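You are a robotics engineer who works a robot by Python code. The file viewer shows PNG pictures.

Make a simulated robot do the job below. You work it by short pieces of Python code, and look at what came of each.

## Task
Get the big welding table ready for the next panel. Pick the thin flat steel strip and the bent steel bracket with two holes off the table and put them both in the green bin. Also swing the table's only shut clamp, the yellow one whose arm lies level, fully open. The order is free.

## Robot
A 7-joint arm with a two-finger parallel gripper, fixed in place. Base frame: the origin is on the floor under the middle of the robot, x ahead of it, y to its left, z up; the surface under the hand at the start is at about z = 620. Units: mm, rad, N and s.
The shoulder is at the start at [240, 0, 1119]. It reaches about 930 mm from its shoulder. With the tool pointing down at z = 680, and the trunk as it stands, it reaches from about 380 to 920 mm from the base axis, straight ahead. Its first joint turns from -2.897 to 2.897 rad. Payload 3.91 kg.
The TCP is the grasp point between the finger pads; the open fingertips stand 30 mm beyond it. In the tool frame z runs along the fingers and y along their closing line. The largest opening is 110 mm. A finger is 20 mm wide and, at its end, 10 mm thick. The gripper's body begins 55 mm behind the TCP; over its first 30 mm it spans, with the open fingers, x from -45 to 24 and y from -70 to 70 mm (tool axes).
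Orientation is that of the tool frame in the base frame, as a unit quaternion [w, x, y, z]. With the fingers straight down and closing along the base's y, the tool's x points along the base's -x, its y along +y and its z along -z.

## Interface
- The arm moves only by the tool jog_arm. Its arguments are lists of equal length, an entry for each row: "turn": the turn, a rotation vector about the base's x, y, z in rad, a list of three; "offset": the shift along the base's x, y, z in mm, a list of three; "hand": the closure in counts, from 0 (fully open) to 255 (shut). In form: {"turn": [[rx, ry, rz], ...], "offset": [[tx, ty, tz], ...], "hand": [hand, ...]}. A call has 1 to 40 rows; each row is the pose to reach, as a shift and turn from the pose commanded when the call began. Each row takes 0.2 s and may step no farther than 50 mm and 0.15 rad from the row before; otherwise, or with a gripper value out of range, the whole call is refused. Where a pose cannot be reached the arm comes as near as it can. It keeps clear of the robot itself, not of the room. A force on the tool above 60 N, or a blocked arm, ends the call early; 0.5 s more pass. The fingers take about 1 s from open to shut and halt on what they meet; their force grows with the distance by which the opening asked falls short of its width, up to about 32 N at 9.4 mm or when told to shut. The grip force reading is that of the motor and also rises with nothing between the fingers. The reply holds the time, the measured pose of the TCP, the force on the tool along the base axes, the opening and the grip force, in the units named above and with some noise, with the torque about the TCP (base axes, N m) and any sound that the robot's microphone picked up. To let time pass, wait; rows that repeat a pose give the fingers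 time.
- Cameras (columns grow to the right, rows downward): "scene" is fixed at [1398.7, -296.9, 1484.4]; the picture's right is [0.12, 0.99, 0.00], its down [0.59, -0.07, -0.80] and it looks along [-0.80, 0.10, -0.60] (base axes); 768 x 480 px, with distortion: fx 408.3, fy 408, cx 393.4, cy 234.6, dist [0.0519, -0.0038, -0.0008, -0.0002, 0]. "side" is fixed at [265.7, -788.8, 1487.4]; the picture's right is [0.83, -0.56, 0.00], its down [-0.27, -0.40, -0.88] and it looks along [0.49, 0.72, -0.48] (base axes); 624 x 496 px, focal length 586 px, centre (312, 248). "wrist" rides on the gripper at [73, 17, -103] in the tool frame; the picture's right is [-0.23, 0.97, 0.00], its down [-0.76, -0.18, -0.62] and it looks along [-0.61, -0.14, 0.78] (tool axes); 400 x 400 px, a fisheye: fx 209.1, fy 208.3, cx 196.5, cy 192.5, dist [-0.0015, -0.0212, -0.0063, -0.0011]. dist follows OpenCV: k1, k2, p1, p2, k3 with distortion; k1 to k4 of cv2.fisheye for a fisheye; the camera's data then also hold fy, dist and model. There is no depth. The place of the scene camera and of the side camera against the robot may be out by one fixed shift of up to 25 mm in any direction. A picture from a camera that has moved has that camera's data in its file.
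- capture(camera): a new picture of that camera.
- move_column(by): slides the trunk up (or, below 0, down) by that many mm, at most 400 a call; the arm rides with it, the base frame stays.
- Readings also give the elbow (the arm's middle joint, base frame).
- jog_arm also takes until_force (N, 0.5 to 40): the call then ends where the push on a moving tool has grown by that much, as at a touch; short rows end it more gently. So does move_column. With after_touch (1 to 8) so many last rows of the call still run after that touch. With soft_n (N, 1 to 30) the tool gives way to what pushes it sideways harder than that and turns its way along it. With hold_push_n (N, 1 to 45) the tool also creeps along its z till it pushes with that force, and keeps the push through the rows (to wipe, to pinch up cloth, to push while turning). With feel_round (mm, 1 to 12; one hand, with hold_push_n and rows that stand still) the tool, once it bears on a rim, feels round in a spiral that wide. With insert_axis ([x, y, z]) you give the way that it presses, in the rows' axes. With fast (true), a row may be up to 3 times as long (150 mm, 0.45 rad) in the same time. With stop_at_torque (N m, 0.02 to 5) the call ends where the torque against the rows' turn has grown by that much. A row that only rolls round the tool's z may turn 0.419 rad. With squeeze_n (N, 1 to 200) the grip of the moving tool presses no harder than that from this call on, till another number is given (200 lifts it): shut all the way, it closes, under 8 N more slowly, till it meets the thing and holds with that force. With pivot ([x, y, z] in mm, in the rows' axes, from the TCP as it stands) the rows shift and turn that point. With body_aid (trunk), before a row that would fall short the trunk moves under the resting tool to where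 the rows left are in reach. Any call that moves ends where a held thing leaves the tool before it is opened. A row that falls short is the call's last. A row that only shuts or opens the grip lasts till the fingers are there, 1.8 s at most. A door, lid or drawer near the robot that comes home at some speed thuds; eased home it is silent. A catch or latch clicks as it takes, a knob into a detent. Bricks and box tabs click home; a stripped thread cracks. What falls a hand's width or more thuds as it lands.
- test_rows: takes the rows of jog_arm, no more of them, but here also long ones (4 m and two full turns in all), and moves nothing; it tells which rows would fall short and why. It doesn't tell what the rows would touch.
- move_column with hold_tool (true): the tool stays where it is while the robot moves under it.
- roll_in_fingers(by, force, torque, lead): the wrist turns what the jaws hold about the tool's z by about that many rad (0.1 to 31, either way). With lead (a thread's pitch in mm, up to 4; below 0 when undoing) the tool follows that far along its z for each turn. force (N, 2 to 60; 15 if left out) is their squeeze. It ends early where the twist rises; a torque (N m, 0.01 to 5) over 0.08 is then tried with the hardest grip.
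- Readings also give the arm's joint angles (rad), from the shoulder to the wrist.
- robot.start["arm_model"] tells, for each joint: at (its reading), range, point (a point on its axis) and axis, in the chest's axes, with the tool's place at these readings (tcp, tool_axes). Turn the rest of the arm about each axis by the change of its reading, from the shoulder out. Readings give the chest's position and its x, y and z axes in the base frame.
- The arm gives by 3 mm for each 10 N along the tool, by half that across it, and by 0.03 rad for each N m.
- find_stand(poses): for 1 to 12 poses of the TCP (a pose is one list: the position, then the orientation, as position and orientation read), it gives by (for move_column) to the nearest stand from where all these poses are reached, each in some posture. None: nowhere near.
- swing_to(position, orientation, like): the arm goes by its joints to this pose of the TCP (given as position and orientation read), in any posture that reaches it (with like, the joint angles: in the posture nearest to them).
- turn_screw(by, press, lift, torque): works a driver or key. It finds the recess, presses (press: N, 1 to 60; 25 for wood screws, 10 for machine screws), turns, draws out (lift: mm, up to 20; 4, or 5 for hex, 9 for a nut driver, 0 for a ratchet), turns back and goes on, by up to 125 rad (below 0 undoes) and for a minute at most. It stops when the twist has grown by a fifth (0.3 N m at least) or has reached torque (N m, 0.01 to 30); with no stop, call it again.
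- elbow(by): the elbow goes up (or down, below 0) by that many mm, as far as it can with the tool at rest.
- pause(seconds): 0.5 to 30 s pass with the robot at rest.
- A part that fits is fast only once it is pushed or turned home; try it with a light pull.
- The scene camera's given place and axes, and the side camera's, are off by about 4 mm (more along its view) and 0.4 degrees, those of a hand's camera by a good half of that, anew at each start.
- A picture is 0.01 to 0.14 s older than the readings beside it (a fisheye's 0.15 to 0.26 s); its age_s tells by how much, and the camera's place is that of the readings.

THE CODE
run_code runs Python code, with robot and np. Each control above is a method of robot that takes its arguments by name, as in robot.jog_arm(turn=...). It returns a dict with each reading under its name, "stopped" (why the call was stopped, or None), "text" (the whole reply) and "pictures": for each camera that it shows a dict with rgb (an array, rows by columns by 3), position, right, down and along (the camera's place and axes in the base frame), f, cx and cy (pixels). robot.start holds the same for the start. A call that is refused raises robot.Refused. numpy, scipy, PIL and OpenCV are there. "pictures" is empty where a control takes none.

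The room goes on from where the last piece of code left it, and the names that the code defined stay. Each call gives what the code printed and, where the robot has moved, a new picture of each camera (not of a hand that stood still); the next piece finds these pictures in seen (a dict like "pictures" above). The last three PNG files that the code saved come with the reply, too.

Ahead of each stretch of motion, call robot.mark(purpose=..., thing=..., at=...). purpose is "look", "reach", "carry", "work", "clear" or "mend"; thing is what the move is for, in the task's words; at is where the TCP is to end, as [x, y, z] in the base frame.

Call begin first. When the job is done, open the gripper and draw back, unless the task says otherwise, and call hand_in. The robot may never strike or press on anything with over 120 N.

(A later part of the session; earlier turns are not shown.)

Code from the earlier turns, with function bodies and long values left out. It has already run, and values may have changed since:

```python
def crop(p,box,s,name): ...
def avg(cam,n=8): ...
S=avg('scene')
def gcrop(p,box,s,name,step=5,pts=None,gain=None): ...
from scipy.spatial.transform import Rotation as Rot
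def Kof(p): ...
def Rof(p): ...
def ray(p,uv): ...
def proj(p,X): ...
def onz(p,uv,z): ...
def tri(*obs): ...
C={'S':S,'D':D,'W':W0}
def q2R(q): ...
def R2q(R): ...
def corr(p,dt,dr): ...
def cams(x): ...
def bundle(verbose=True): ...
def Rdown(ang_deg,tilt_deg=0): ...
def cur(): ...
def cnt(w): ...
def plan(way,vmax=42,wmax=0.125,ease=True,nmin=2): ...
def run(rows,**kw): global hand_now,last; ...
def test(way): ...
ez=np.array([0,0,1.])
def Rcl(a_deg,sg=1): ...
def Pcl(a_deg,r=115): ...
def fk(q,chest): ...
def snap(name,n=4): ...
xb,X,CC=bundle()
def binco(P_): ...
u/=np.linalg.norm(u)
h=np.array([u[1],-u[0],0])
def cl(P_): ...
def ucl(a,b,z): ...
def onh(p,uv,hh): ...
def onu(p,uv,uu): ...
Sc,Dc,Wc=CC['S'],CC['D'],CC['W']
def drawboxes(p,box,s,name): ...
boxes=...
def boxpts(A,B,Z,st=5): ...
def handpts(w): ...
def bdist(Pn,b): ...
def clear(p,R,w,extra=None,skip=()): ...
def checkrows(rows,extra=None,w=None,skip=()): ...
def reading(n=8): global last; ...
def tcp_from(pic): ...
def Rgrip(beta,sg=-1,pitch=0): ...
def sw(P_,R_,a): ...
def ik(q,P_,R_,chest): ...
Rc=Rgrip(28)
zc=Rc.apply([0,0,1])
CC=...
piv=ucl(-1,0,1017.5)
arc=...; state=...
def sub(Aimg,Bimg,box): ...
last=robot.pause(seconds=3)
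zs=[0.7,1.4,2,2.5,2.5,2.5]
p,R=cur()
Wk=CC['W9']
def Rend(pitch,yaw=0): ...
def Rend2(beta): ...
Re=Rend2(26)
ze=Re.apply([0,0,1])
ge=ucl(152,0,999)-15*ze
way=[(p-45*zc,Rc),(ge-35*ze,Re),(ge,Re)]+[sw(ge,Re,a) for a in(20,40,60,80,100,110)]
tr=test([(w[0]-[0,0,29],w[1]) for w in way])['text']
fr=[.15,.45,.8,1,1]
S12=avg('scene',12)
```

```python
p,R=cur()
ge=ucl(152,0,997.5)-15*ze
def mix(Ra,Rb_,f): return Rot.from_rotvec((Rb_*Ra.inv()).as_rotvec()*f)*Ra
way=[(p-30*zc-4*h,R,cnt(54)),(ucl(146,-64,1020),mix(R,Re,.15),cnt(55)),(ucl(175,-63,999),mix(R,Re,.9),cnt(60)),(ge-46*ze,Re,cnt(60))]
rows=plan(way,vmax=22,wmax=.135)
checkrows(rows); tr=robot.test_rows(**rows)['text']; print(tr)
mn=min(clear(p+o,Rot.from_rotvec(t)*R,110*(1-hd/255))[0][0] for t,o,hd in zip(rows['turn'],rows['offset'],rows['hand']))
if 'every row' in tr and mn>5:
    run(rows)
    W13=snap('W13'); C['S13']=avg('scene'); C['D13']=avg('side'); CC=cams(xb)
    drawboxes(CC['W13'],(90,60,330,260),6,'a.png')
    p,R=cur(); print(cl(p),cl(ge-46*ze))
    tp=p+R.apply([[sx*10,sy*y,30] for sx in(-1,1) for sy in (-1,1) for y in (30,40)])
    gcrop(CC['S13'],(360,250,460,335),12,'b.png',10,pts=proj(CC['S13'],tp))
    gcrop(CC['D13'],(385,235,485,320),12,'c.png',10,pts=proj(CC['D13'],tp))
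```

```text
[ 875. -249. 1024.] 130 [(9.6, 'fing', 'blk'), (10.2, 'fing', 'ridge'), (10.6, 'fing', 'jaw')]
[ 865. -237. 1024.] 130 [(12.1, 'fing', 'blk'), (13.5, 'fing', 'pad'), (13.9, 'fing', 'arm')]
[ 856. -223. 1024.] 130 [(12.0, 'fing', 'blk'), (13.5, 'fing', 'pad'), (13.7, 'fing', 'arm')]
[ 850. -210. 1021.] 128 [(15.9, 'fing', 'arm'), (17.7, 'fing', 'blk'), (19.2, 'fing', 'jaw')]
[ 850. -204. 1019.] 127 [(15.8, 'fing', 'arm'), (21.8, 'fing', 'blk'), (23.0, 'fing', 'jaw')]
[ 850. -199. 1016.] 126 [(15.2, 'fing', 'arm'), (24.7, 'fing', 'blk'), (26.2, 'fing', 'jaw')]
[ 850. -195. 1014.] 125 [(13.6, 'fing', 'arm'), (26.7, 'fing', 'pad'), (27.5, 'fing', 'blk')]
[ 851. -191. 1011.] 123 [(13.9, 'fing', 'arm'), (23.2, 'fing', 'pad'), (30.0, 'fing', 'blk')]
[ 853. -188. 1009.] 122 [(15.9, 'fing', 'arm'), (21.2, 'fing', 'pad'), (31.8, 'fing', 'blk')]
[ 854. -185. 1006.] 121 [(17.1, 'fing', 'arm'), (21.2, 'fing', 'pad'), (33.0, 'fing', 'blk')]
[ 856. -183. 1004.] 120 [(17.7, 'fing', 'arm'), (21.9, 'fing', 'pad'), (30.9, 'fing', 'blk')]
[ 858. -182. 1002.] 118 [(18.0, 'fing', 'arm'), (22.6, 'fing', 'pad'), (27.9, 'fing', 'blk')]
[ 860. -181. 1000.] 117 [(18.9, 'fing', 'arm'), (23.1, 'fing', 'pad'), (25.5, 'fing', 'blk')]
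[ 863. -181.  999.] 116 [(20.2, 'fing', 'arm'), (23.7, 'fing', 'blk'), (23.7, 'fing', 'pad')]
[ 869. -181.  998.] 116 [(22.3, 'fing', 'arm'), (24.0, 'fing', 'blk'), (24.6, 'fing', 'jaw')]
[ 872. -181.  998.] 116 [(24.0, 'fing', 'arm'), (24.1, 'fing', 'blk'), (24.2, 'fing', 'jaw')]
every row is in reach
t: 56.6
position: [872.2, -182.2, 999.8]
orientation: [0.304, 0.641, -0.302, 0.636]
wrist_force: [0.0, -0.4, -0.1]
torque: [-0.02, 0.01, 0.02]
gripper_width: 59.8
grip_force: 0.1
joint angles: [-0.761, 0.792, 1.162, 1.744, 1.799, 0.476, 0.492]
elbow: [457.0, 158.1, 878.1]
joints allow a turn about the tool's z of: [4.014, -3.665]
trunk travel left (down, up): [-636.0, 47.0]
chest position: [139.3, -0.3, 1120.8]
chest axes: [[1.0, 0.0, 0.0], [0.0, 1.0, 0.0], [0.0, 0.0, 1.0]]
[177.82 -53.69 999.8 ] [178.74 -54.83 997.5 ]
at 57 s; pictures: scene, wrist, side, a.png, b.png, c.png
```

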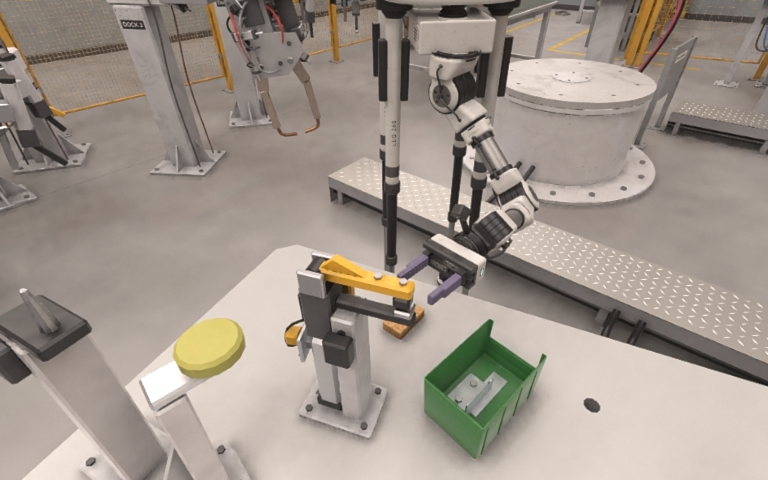

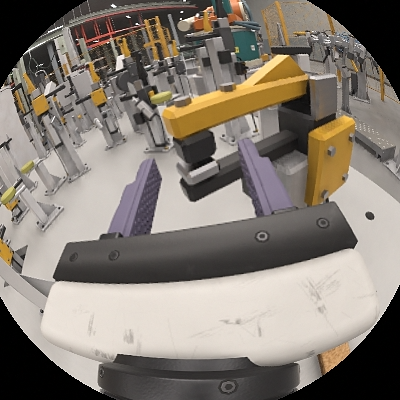

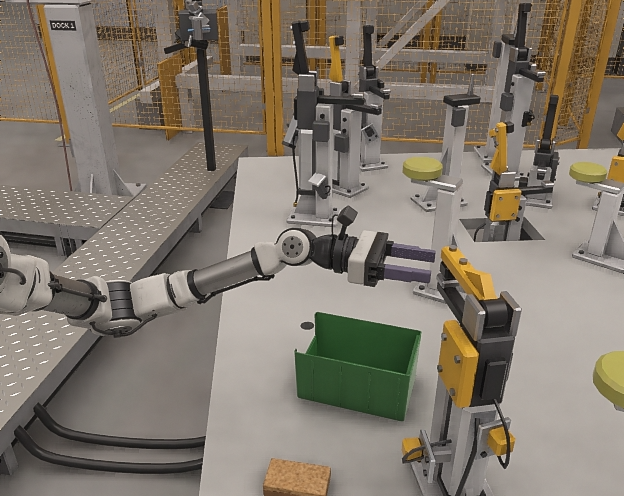

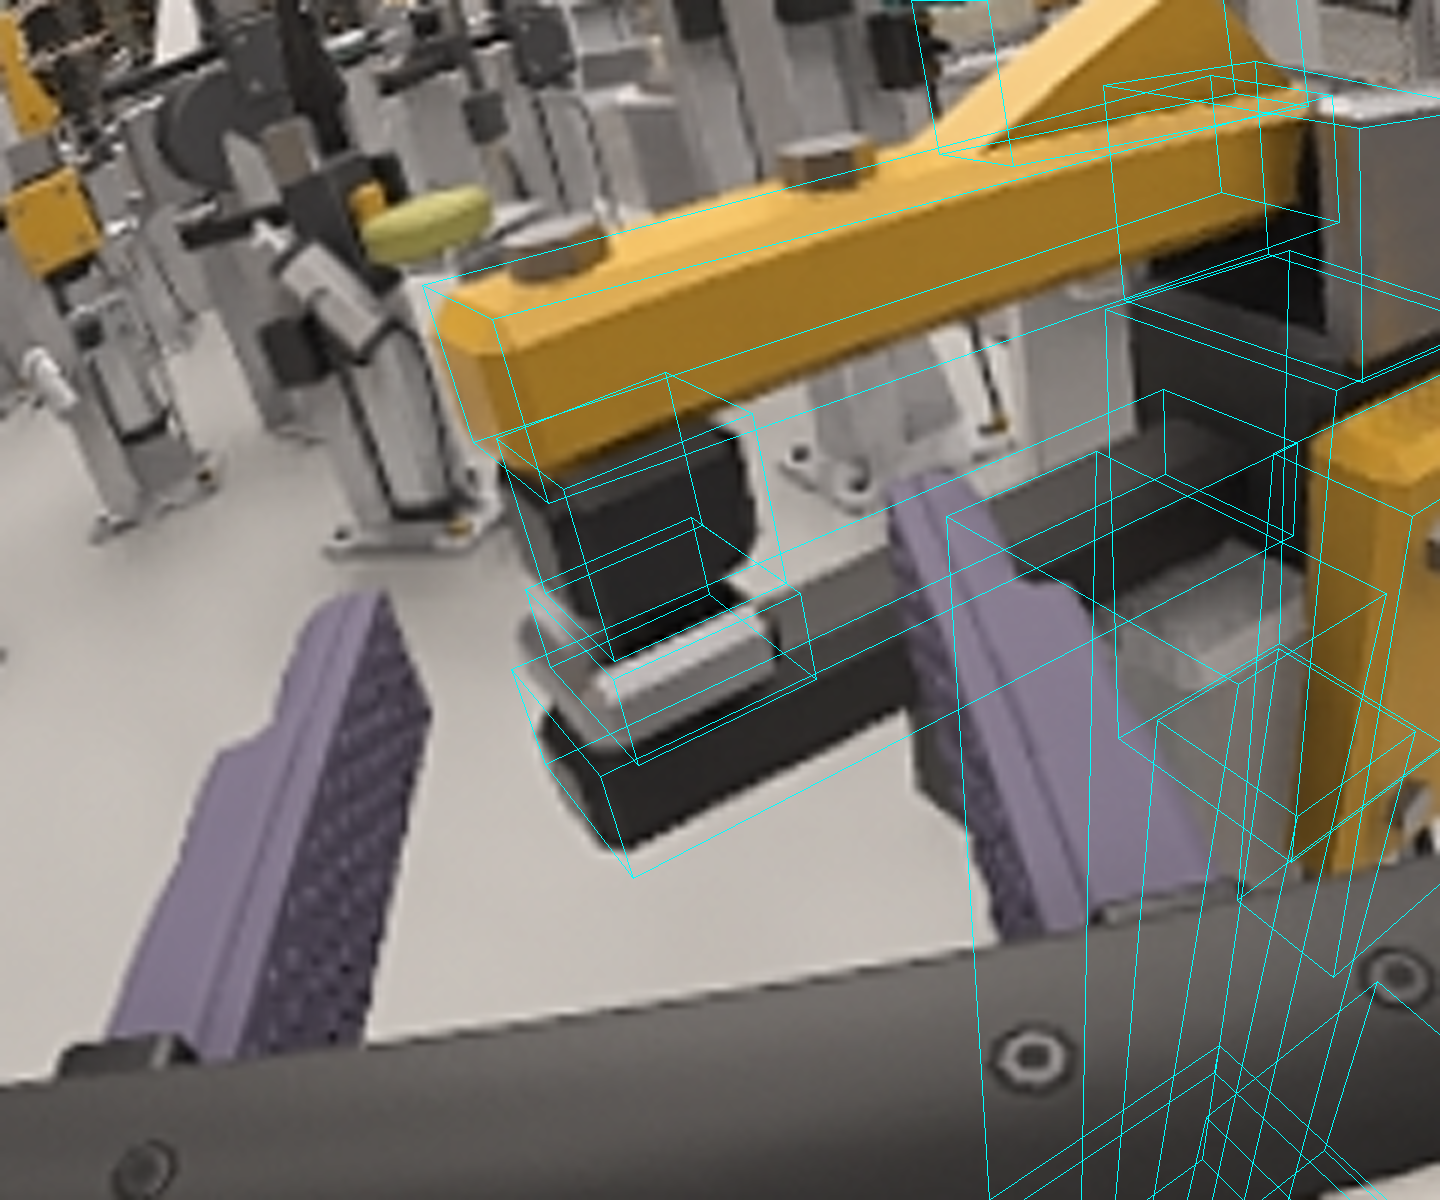

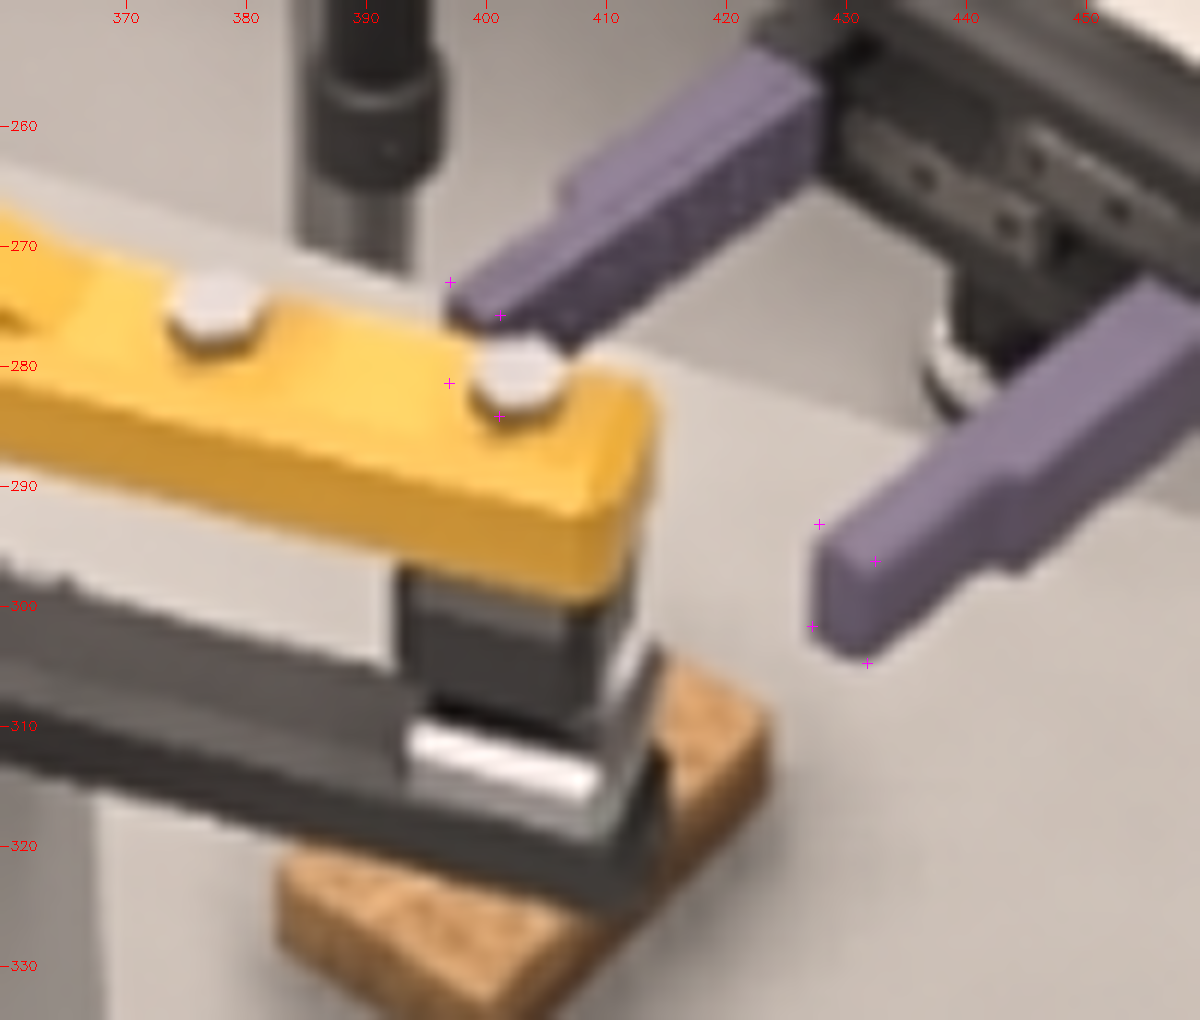

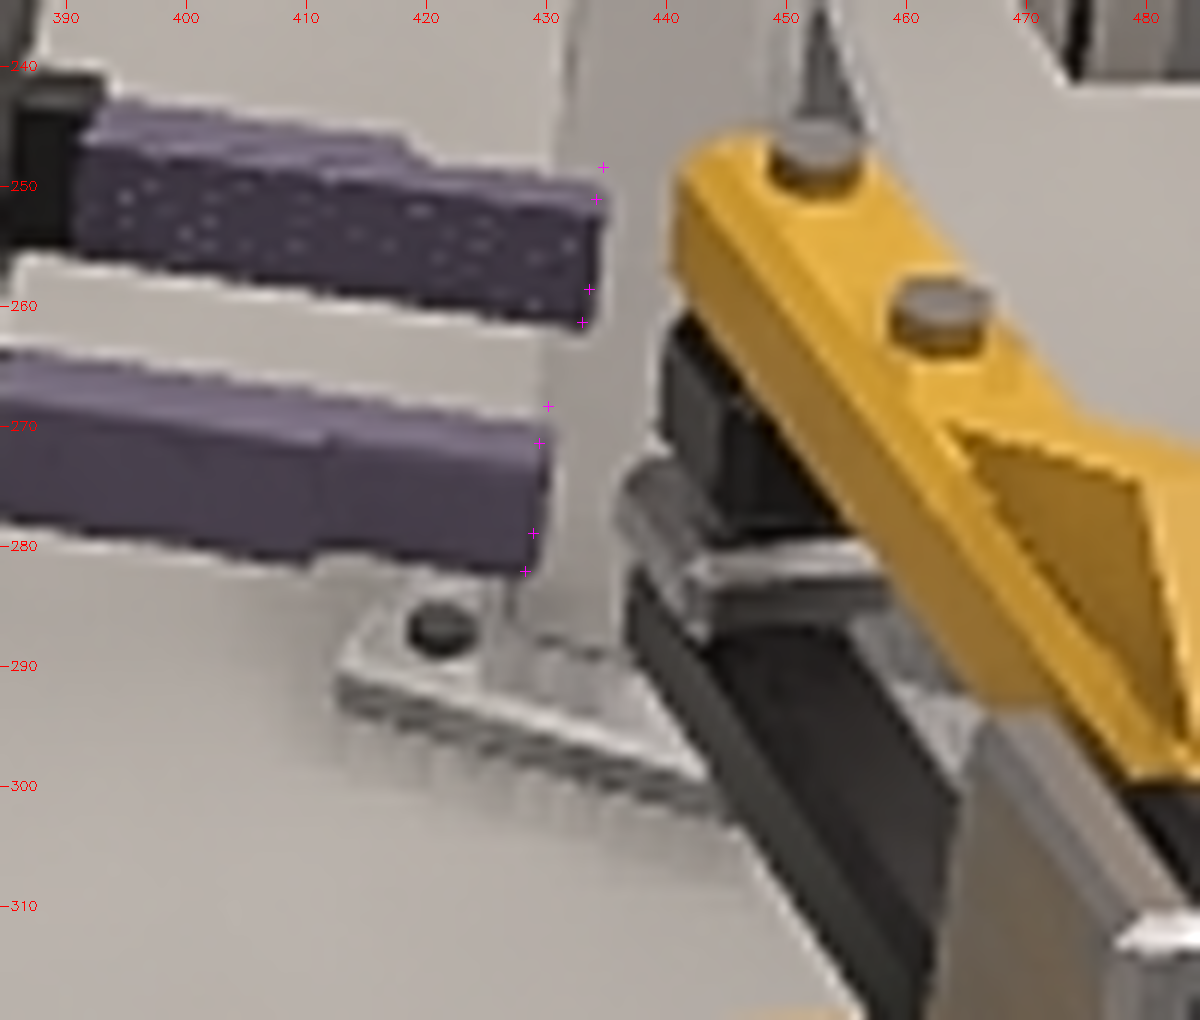

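```python
p,R=cur()
tgt=ucl(153.3,0,998.5)-15*ze
r=run(plan([(tgt,Re,cnt(56))],vmax=8),until_force=6)
if r['stopped'] is None:
    r=run(dict(turn=[[0,0,0]],offset=[[0,0,0]],hand=[255]))
    g0,Rc0=cur(); state(); print(cl(g0))
gcrop(avg('scene'),(360,250,460,335),12,'b.png',10)
gcrop(avg('wrist'),(90,60,330,260),6,'a.png',10)
```

```text
t: 58.9
position: [900.5, -215.9, 996.1]
orientation: [0.301, 0.638, -0.303, 0.641]
wrist_force: [0.3, 0.3, 0.2]
torque: [0.0, 0.02, -0.01]
gripper_width: 56.7
grip_force: 0.0
joint angles: [-0.63, 0.846, 1.131, 1.618, 1.78, 0.41, 0.518]
elbow: [483.7, 139.4, 892.8]
joints allow a turn about the tool's z of: [3.84, -3.665]
trunk travel left (down, up): [-636.0, 47.0]
chest position: [139.3, -0.3, 1120.8]
chest axes: [[1.0, 0.0, 0.0], [0.0, 1.0, 0.0001], [0.0, -0.0001, 1.0]]
t: 60.3
position: [901.5, -214.5, 996.7]
orientation: [0.302, 0.638, -0.302, 0.64]
wrist_force: [-2.6, -1.5, 0.4]
mean force: [-0.95, -0.47, 0.12]
torque: [-0.03, 0.04, 0.49]
gripper_width: 39.0
grip_force: 31.8
joint angles: [-0.63, 0.845, 1.133, 1.614, 1.777, 0.407, 0.522]
elbow: [486.1, 137.9, 893.4]
joints allow a turn about the tool's z of: [3.84, -3.665]
trunk travel left (down, up): [-636.0, 47.0]
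chest position: [139.1, -0.4, 1120.8]
chest axes: [[1.0, 0.0, 0.0002], [0.0, 1.0, 0.0001], [-0.0002, -0.0001, 1.0]]
angle 0.0 tool 0.0 F rad,tan,h [-0.83  0.12 -0.67] Th -0.04400680224721123
[160.78 -13.55 996.7 ]
at 60 s; pictures: scene, wrist, side, b.png, a.png
```

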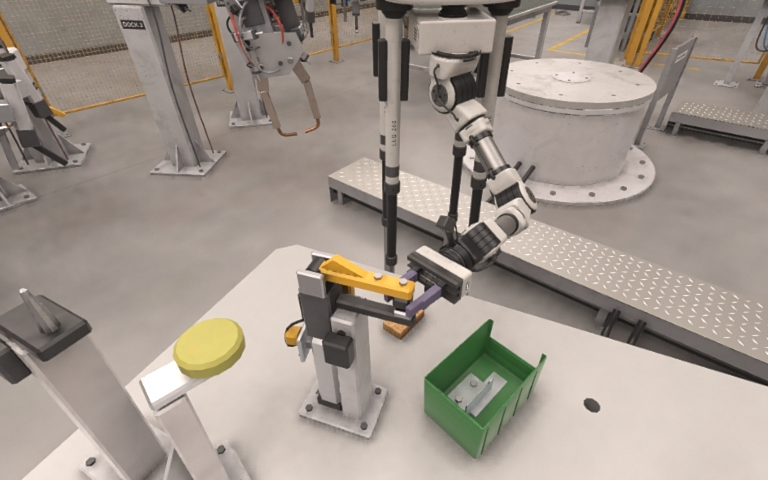

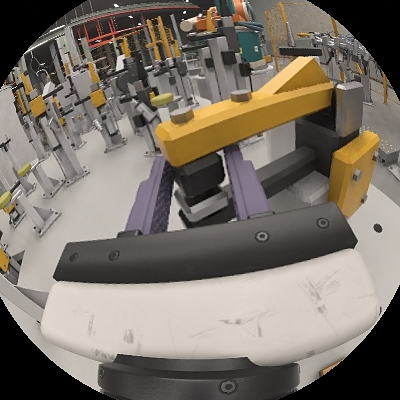

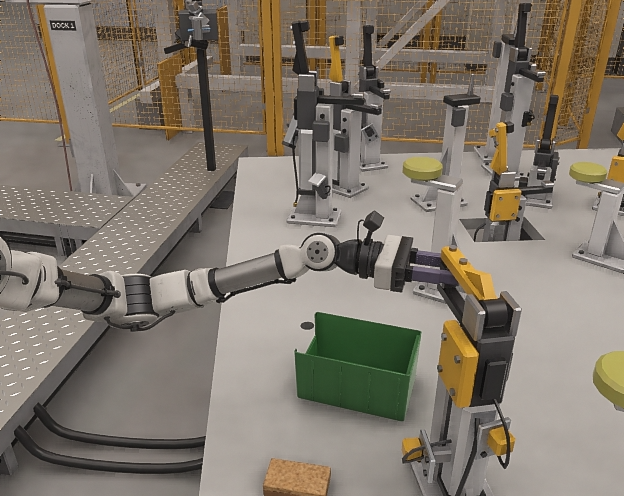

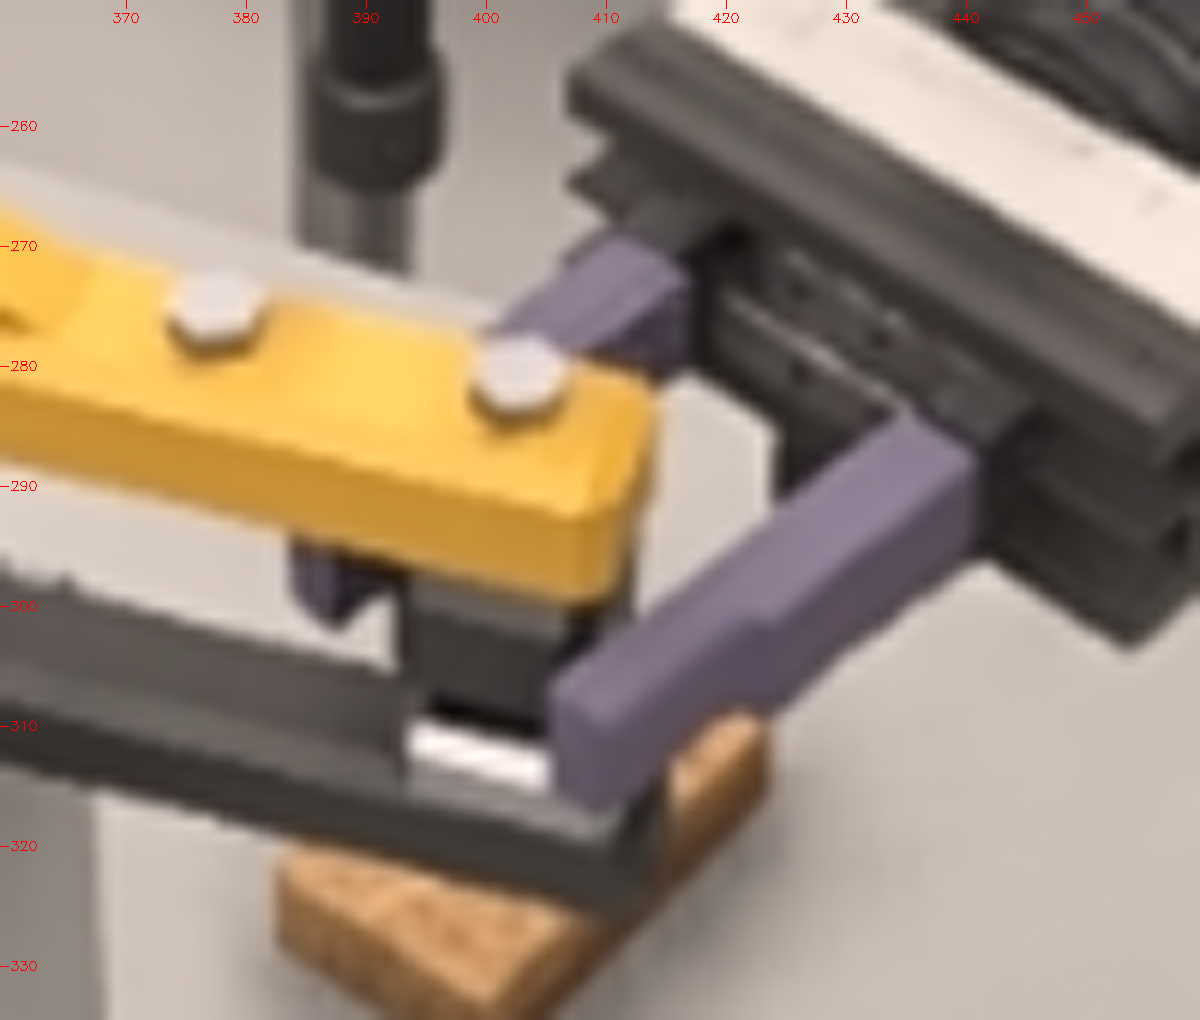

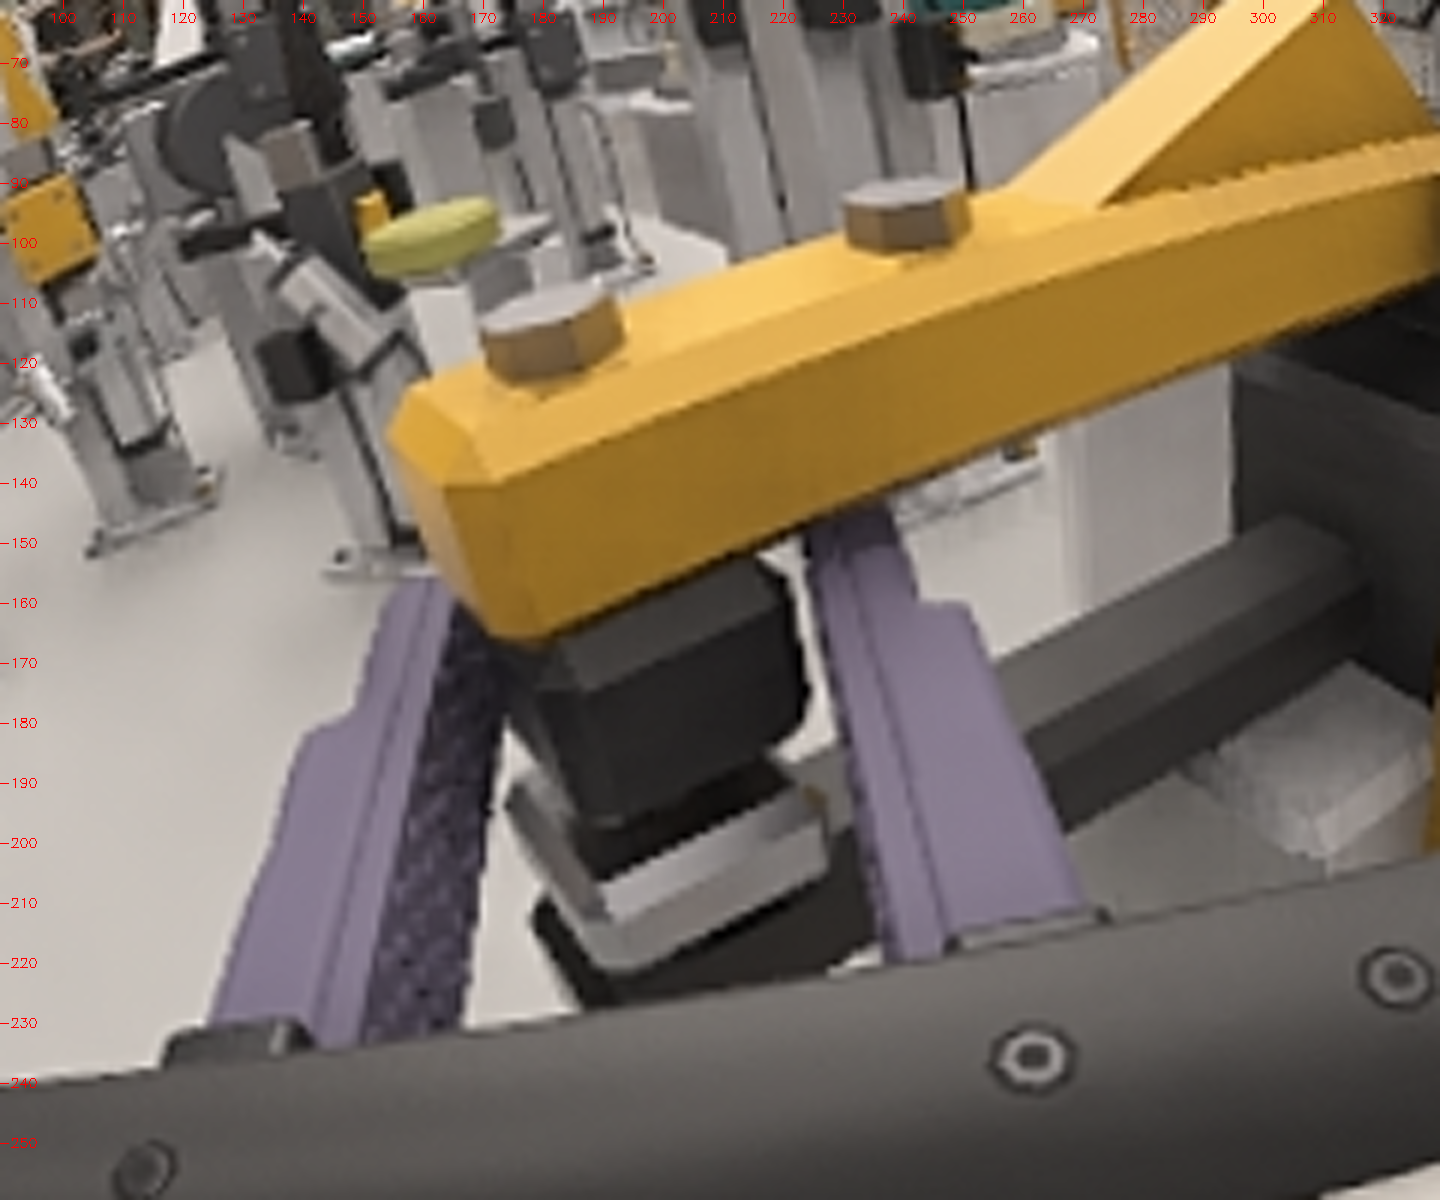

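```python
robot.mark(purpose='work',thing='arm of the shut yellow clamp',at=[float(v) for v in sw(g0,Rc0,100)[0]])
zs=[3,7,11,15,18,21,23.5,25,26,26,26]
run(dict(turn=[(h*np.radians(3*z/26)).tolist() for z in zs],offset=[(z*ez+0.04*z*u).tolist() for z in zs],hand=[255]*len(zs))); state()
def hinge_torque():
    p,R=cur(); F=np.array(last.get('mean force',last['wrist_force'])); return -(np.cross((p-piv)/1000,F)+last['torque'])@h
print('hinge torque',hinge_torque())
S12=avg('scene',8)
for nm,bx in(('bolt1',(397,280,409,290)),('bolt2',(372,273,384,284))):
    print(nm,sub(S['rgb'],S12['rgb'],bx))
gcrop(S12,(330,220,460,335),9,'b.png',10)
```

```text
t: 62.6
position: [901.1, -214.5, 1001.4]
orientation: [0.288, 0.654, -0.316, 0.624]
wrist_force: [-8.5, 2.1, -35.9]
mean force: [-8.35, 1.93, -36.13]
torque: [-0.12, 0.5, 0.49]
gripper_width: 39.0
grip_force: 32.3
joint angles: [-0.634, 0.881, 1.131, 1.641, 1.881, 0.471, 0.4]
elbow: [490.2, 145.4, 903.7]
joints allow a turn about the tool's z of: [4.014, -3.665]
trunk travel left (down, up): [-636.0, 47.0]
chest position: [142.8, -0.5, 1120.7]
chest axes: [[1.0, 0.0, -0.0031], [0.0, 1.0, 0.0007], [0.0031, -0.0007, 1.0]]
angle 1.6 tool 2.3 F rad,tan,h [ -2.78 -36.07  -8.39] Th -0.3185810186561851
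hinge torque 6.185844492180731
bolt1 [-0.06 -0.56  0.99  2.53]
bolt2 [-0.22 -0.47  1.01  1.15]
at 63 s; pictures: scene, wrist, side, b.png
```

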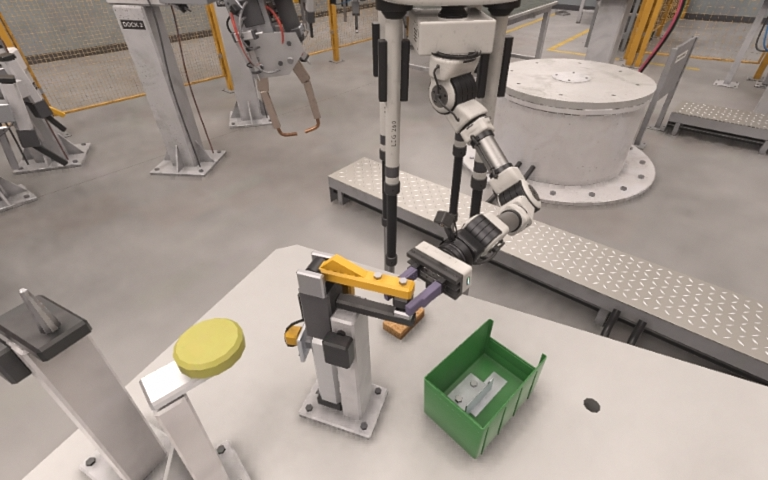

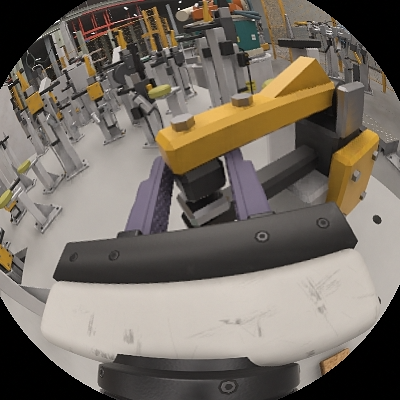

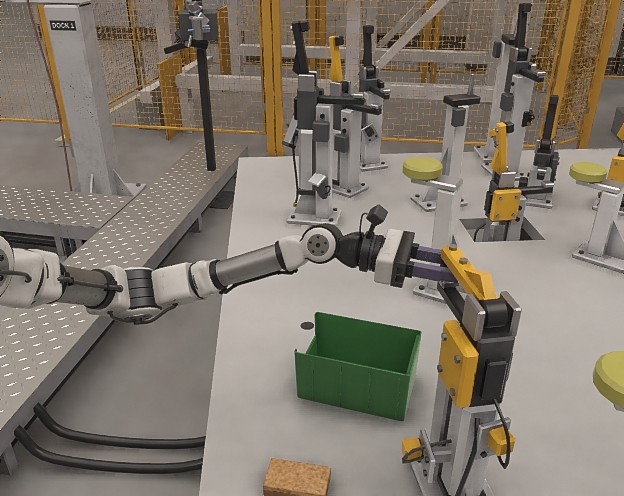

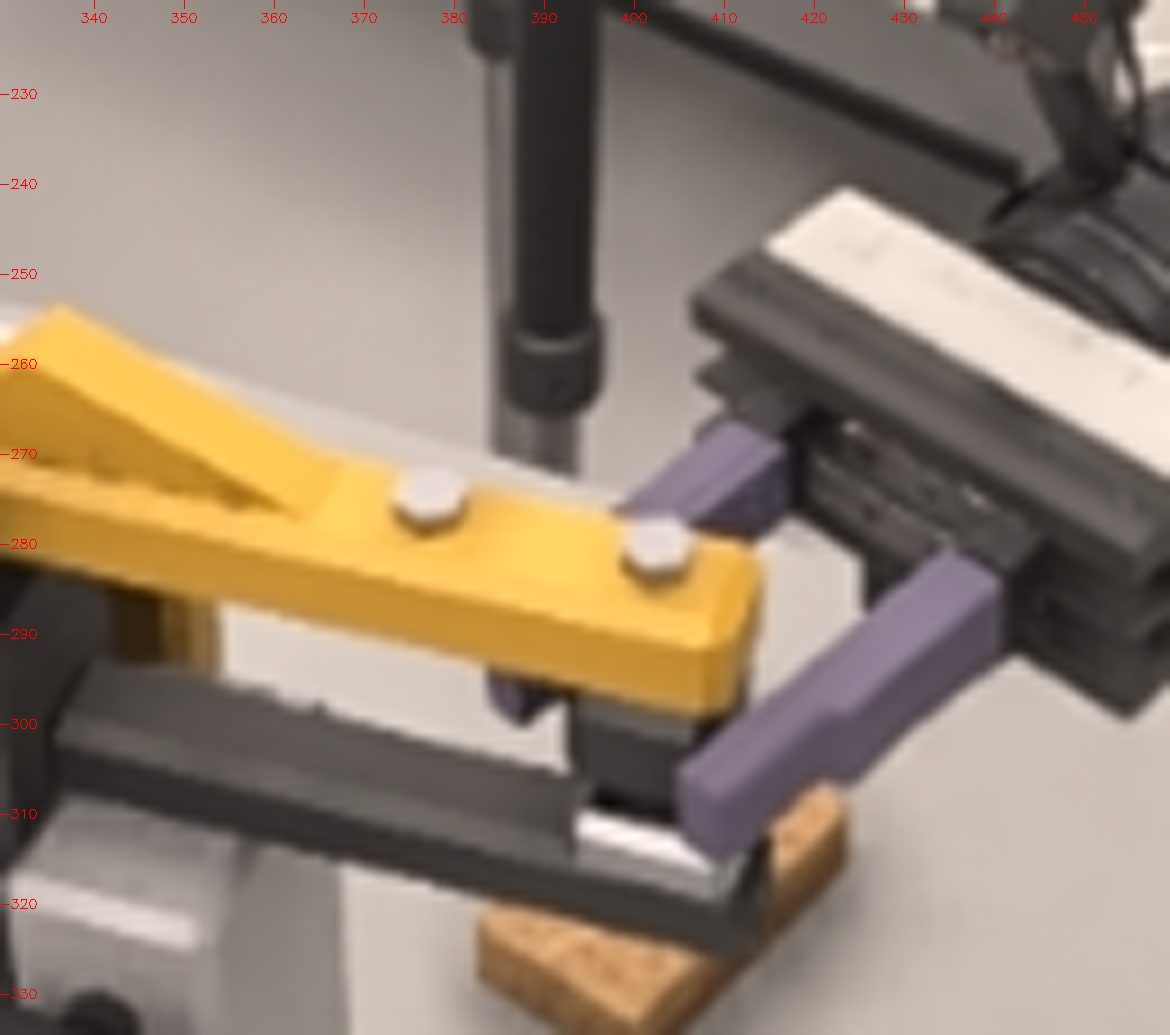

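```python
zs=[2,4.5,7,9,10.3,11,11,11]
run(dict(turn=[(h*np.radians(1.5*z/11)).tolist() for z in zs],offset=[(z*ez-0.25*z*h).tolist() for z in zs],hand=[255]*len(zs))); state()
print('hinge torque',hinge_torque())
S12=avg('scene',8)
for nm,bx in(('bolt1',(397,280,409,290)),('bolt2',(372,273,384,284))):
    print(nm,sub(S['rgb'],S12['rgb'],bx))
gcrop(S12,(330,220,460,335),9,'b.png',10)
```

```text
t: 64.3
position: [902.1, -215.2, 1026.4]
orientation: [0.246, 0.64, -0.347, 0.64]
wrist_force: [4.0, -6.1, -15.5]
mean force: [4.25, -6.64, -17.42]
torque: [1.62, -0.84, 0.56]
gripper_width: 39.2
grip_force: 32.4
joint angles: [-0.628, 0.922, 1.121, 1.667, 1.977, 0.487, 0.372]
elbow: [498.2, 147.4, 915.0]
joints allow a turn about the tool's z of: [4.014, -3.665]
trunk travel left (down, up): [-636.0, 47.0]
chest position: [141.8, -1.1, 1120.7]
chest axes: [[1.0, 0.0, -0.0022], [0.0, 1.0, 0.001], [0.0022, -0.001, 1.0]]
angle 10.5 tool 8.2 F rad,tan,h [ -7.34 -16.36   6.64] Th 1.8229231191114976
hinge torque 0.9508316014636268
bolt1 [ 12.89  -3.17   0.78 -18.29]
bolt2 [-0.1  -0.99  0.83 -5.41]
at 64 s; pictures: scene, wrist, side, b.png
```

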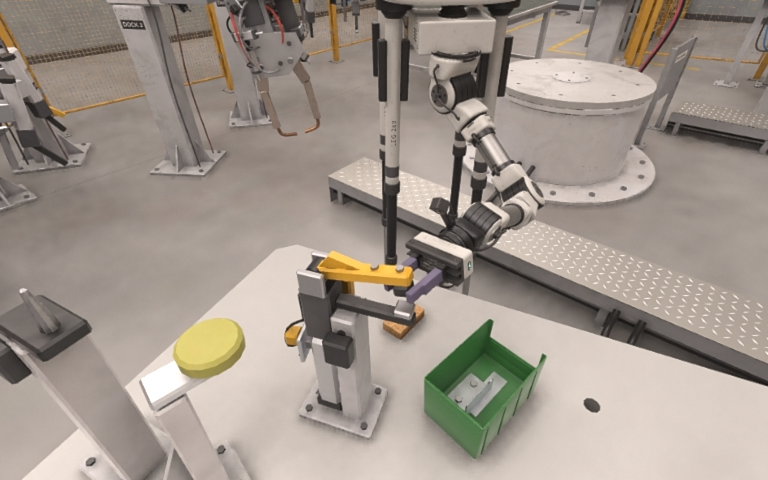

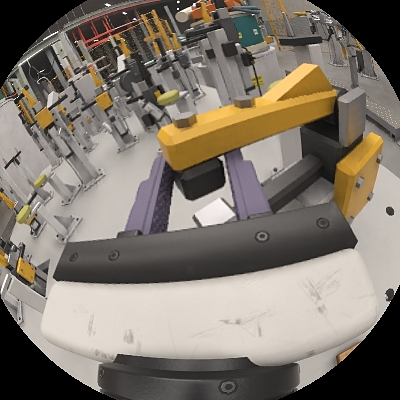

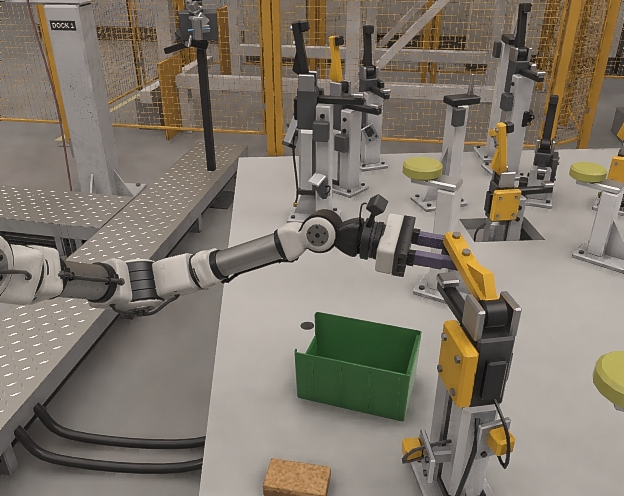

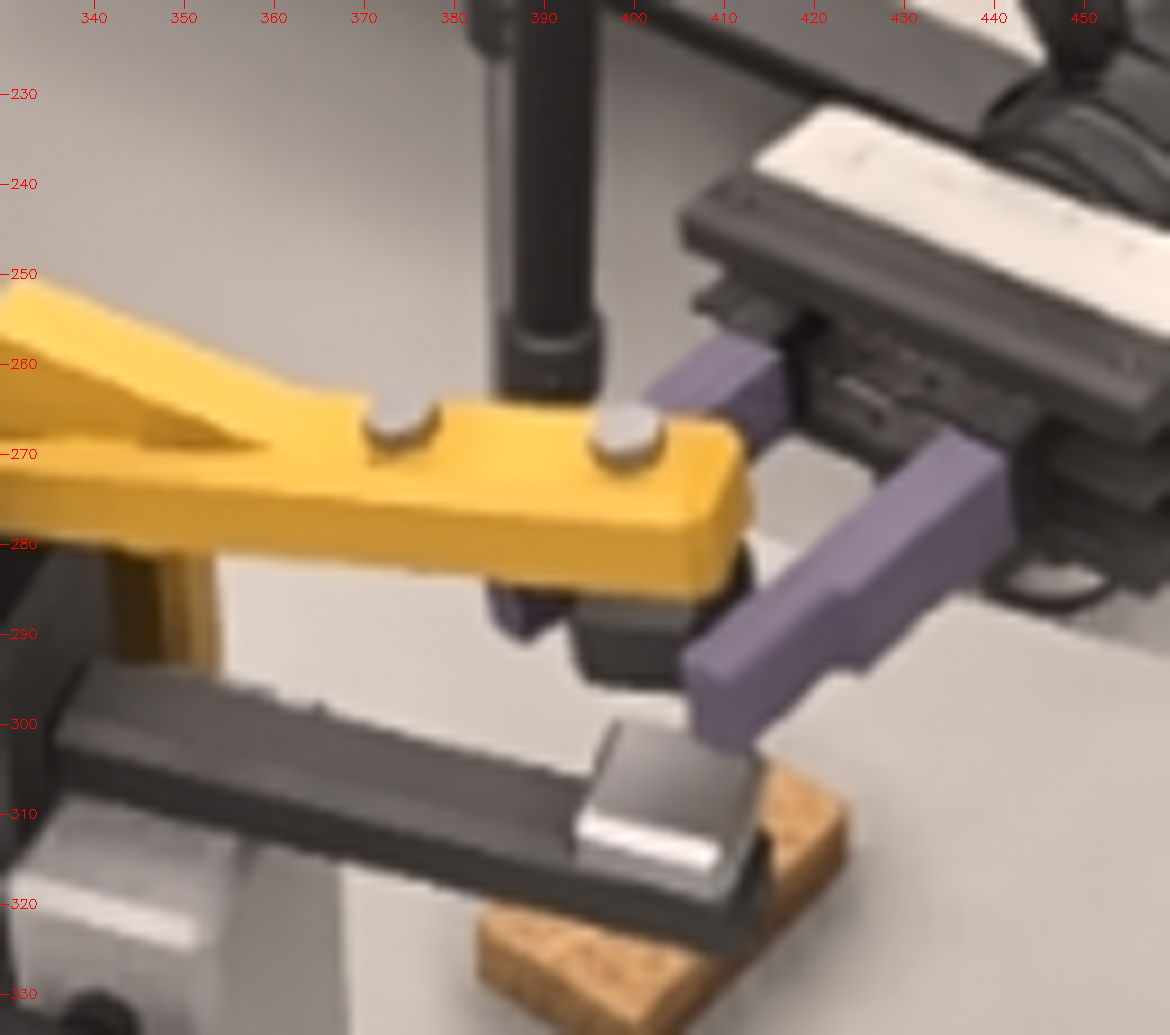

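```python
cmd=g0+37*ez+1.04*u-2.75*h
g0=g0+2.5*ez
angs=[14,18,23,29,35,41,47,53,59,65,71,77,82,86,88]
rows=dict(turn=[(h*np.radians(a-4.5-(2 if i==0 else 0))).tolist() for i,a in enumerate(angs)],offset=[(sw(g0,Rc0,a)[0]-cmd).tolist() for a in angs],hand=[255]*len(angs))
tr=robot.test_rows(**rows)['text']; print(tr)
print([clear(*sw(g0,Rc0,a),40,skip=('arm','pad','ridge'))[0] for a in(20,50,90,110)])
if 'every row' in tr:
    run(rows,squeeze_n=18); state(); print('hinge torque',hinge_torque())
    gcrop(avg('scene'),(260,130,440,330),6,'b.png',10)
```

```text
every row is in reach
[(49.9, 'fing', 'blk'), (91.6, 'fing', 'cheek'), (104.2, 'fing', 'cheek'), (100.2, 'fing', 'cheek')]
t: 67.7
position: [843.9, -339.2, 1174.1]
orientation: [0.272, -0.465, 0.712, -0.45]
wrist_force: [-3.8, 3.6, -26.7]
torque: [0.09, 0.03, 0.2]
gripper_width: 39.2
grip_force: 19.6
joint angles: [-0.318, 1.696, 1.307, 1.698, 2.335, 1.175, 0.487]
elbow: [590.0, 77.0, 1177.2]
joints allow a turn about the tool's z of: [2.793, -4.014]
trunk travel left (down, up): [-636.0, 47.0]
chest position: [141.7, -0.9, 1120.2]
chest axes: [[1.0, 0.0, -0.0021], [0.0, 1.0, 0.0007], [0.0021, -0.0007, 1.0]]
angle 87.6 tool 88.2 F rad,tan,h [-26.61  -2.8   -4.96] Th 0.0691290201236895
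hinge torque 0.8452303525670875
at 68 s; pictures: scene, wrist, side, b.png
```

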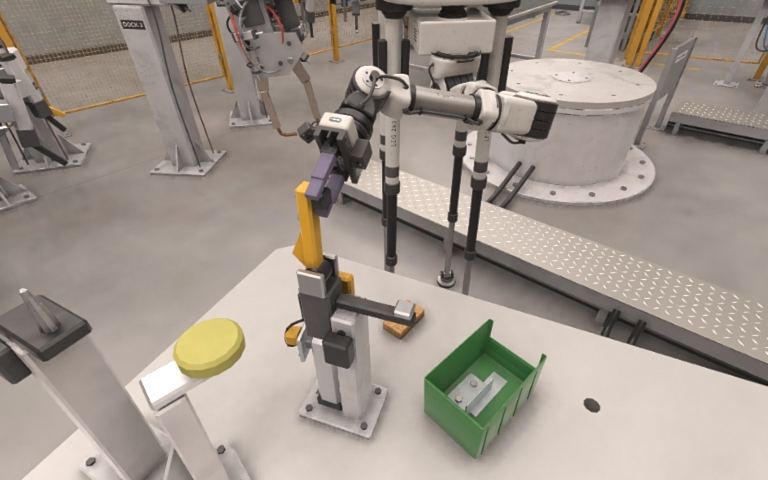

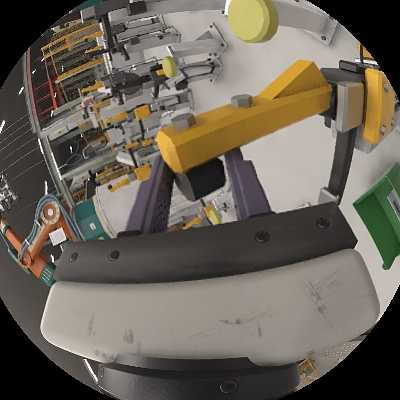

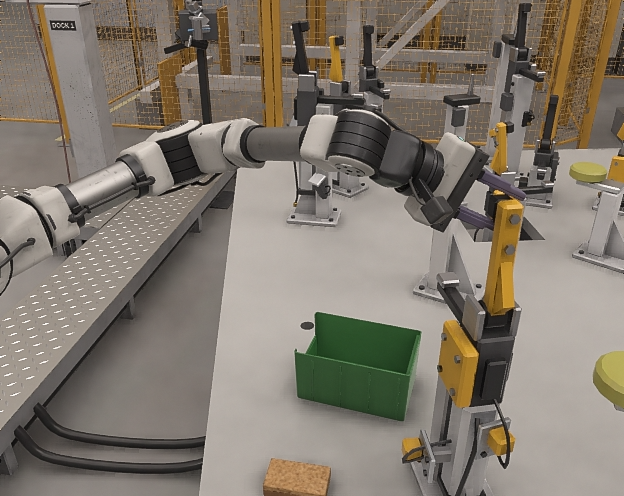

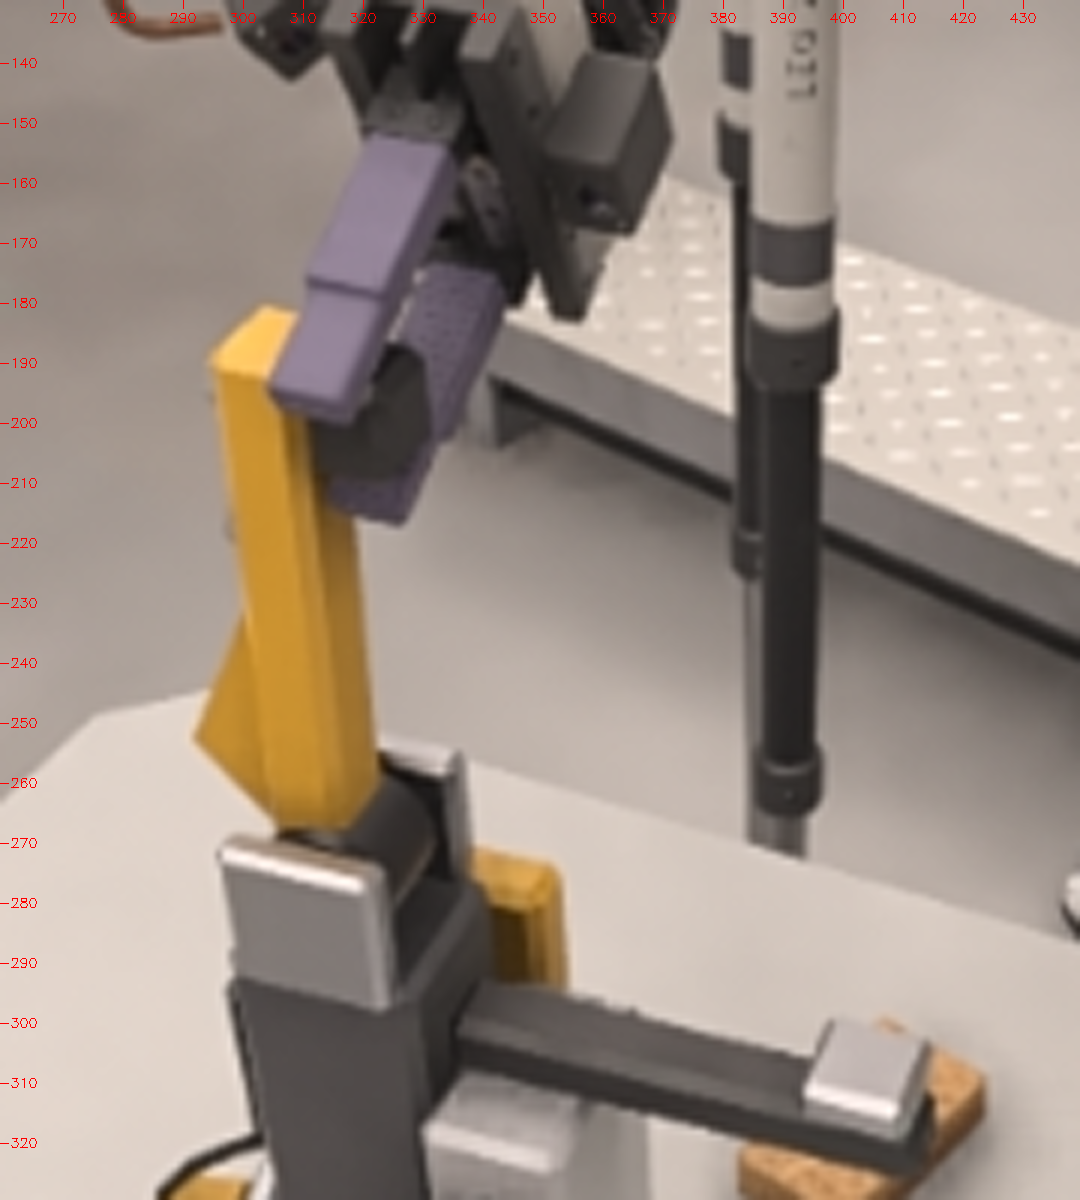

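```python
cmd=sw(g0,Rc0,88)[0]
g_old=g0.copy(); g0=g0-6.5*u-1.0*h
angs=[90,92.5,95]; fr=[.5,.9,1]
rows=dict(turn=[(h*np.radians(a-88)).tolist() for a in angs],offset=[(sw(g_old+(g0-g_old)*f,Rc0,a)[0]-cmd).tolist() for a,f in zip(angs,fr)],hand=[255]*3)
run(rows); state(); print('hinge torque',hinge_torque())
if hinge_torque()<2:
    run(arc(95,list(np.arange(96,116,1.0))),until_force=12); state(); print('hinge torque',hinge_torque())
S14=avg('scene'); gcrop(S14,(240,130,420,330),6,'b.png',10)
```

```text
t: 68.7
position: [835.2, -355.4, 1175.9]
orientation: [0.312, -0.44, 0.727, -0.426]
wrist_force: [3.5, 2.5, -11.9]
torque: [-0.19, 0.09, 0.21]
gripper_width: 39.2
grip_force: 19.3
joint angles: [-0.267, 1.742, 1.349, 1.684, 2.358, 1.22, 0.513]
elbow: [590.4, 62.5, 1191.0]
joints allow a turn about the tool's z of: [2.793, -4.014]
trunk travel left (down, up): [-636.0, 47.0]
chest position: [140.4, 0.2, 1121.9]
chest axes: [[1.0, 0.0, -0.0014], [0.0, 1.0, 0.0002], [0.0014, -0.0002, 1.0]]
angle 94.5 tool 94.5 F rad,tan,h [-12.16  -2.79   2.13] Th -0.21022801547057635
hinge torque 0.8743749851231091
t: 71.2
position: [828.7, -369.9, 1176.5]
orientation: [0.362, -0.418, 0.731, -0.399]
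wrist_force: [0.3, 6.0, -15.0]
torque: [-0.23, 0.0, 0.06]
gripper_width: 39.2
grip_force: 18.6
joint angles: [-0.211, 1.789, 1.407, 1.672, 2.403, 1.281, 0.518]
elbow: [590.7, 38.5, 1204.2]
joints allow a turn about the tool's z of: [2.618, -4.014]
trunk travel left (down, up): [-636.0, 46.0]
chest position: [140.3, 0.4, 1121.8]
chest axes: [[1.0, 0.0, -0.0014], [0.0, 1.0, 0.0], [0.0014, 0.0, 1.0]]
stopped in row 10: the force on the tool changed by as much as was asked; the commanded pose now lies on the row's line, as far along as the tool got
angle 100.3 tool 101.3 F rad,tan,h [-15.75  -2.81  -2.24] Th -0.20880753792082243
hinge torque 0.9475592986908777
at 71 s; pictures: scene, wrist, side, b.png
```

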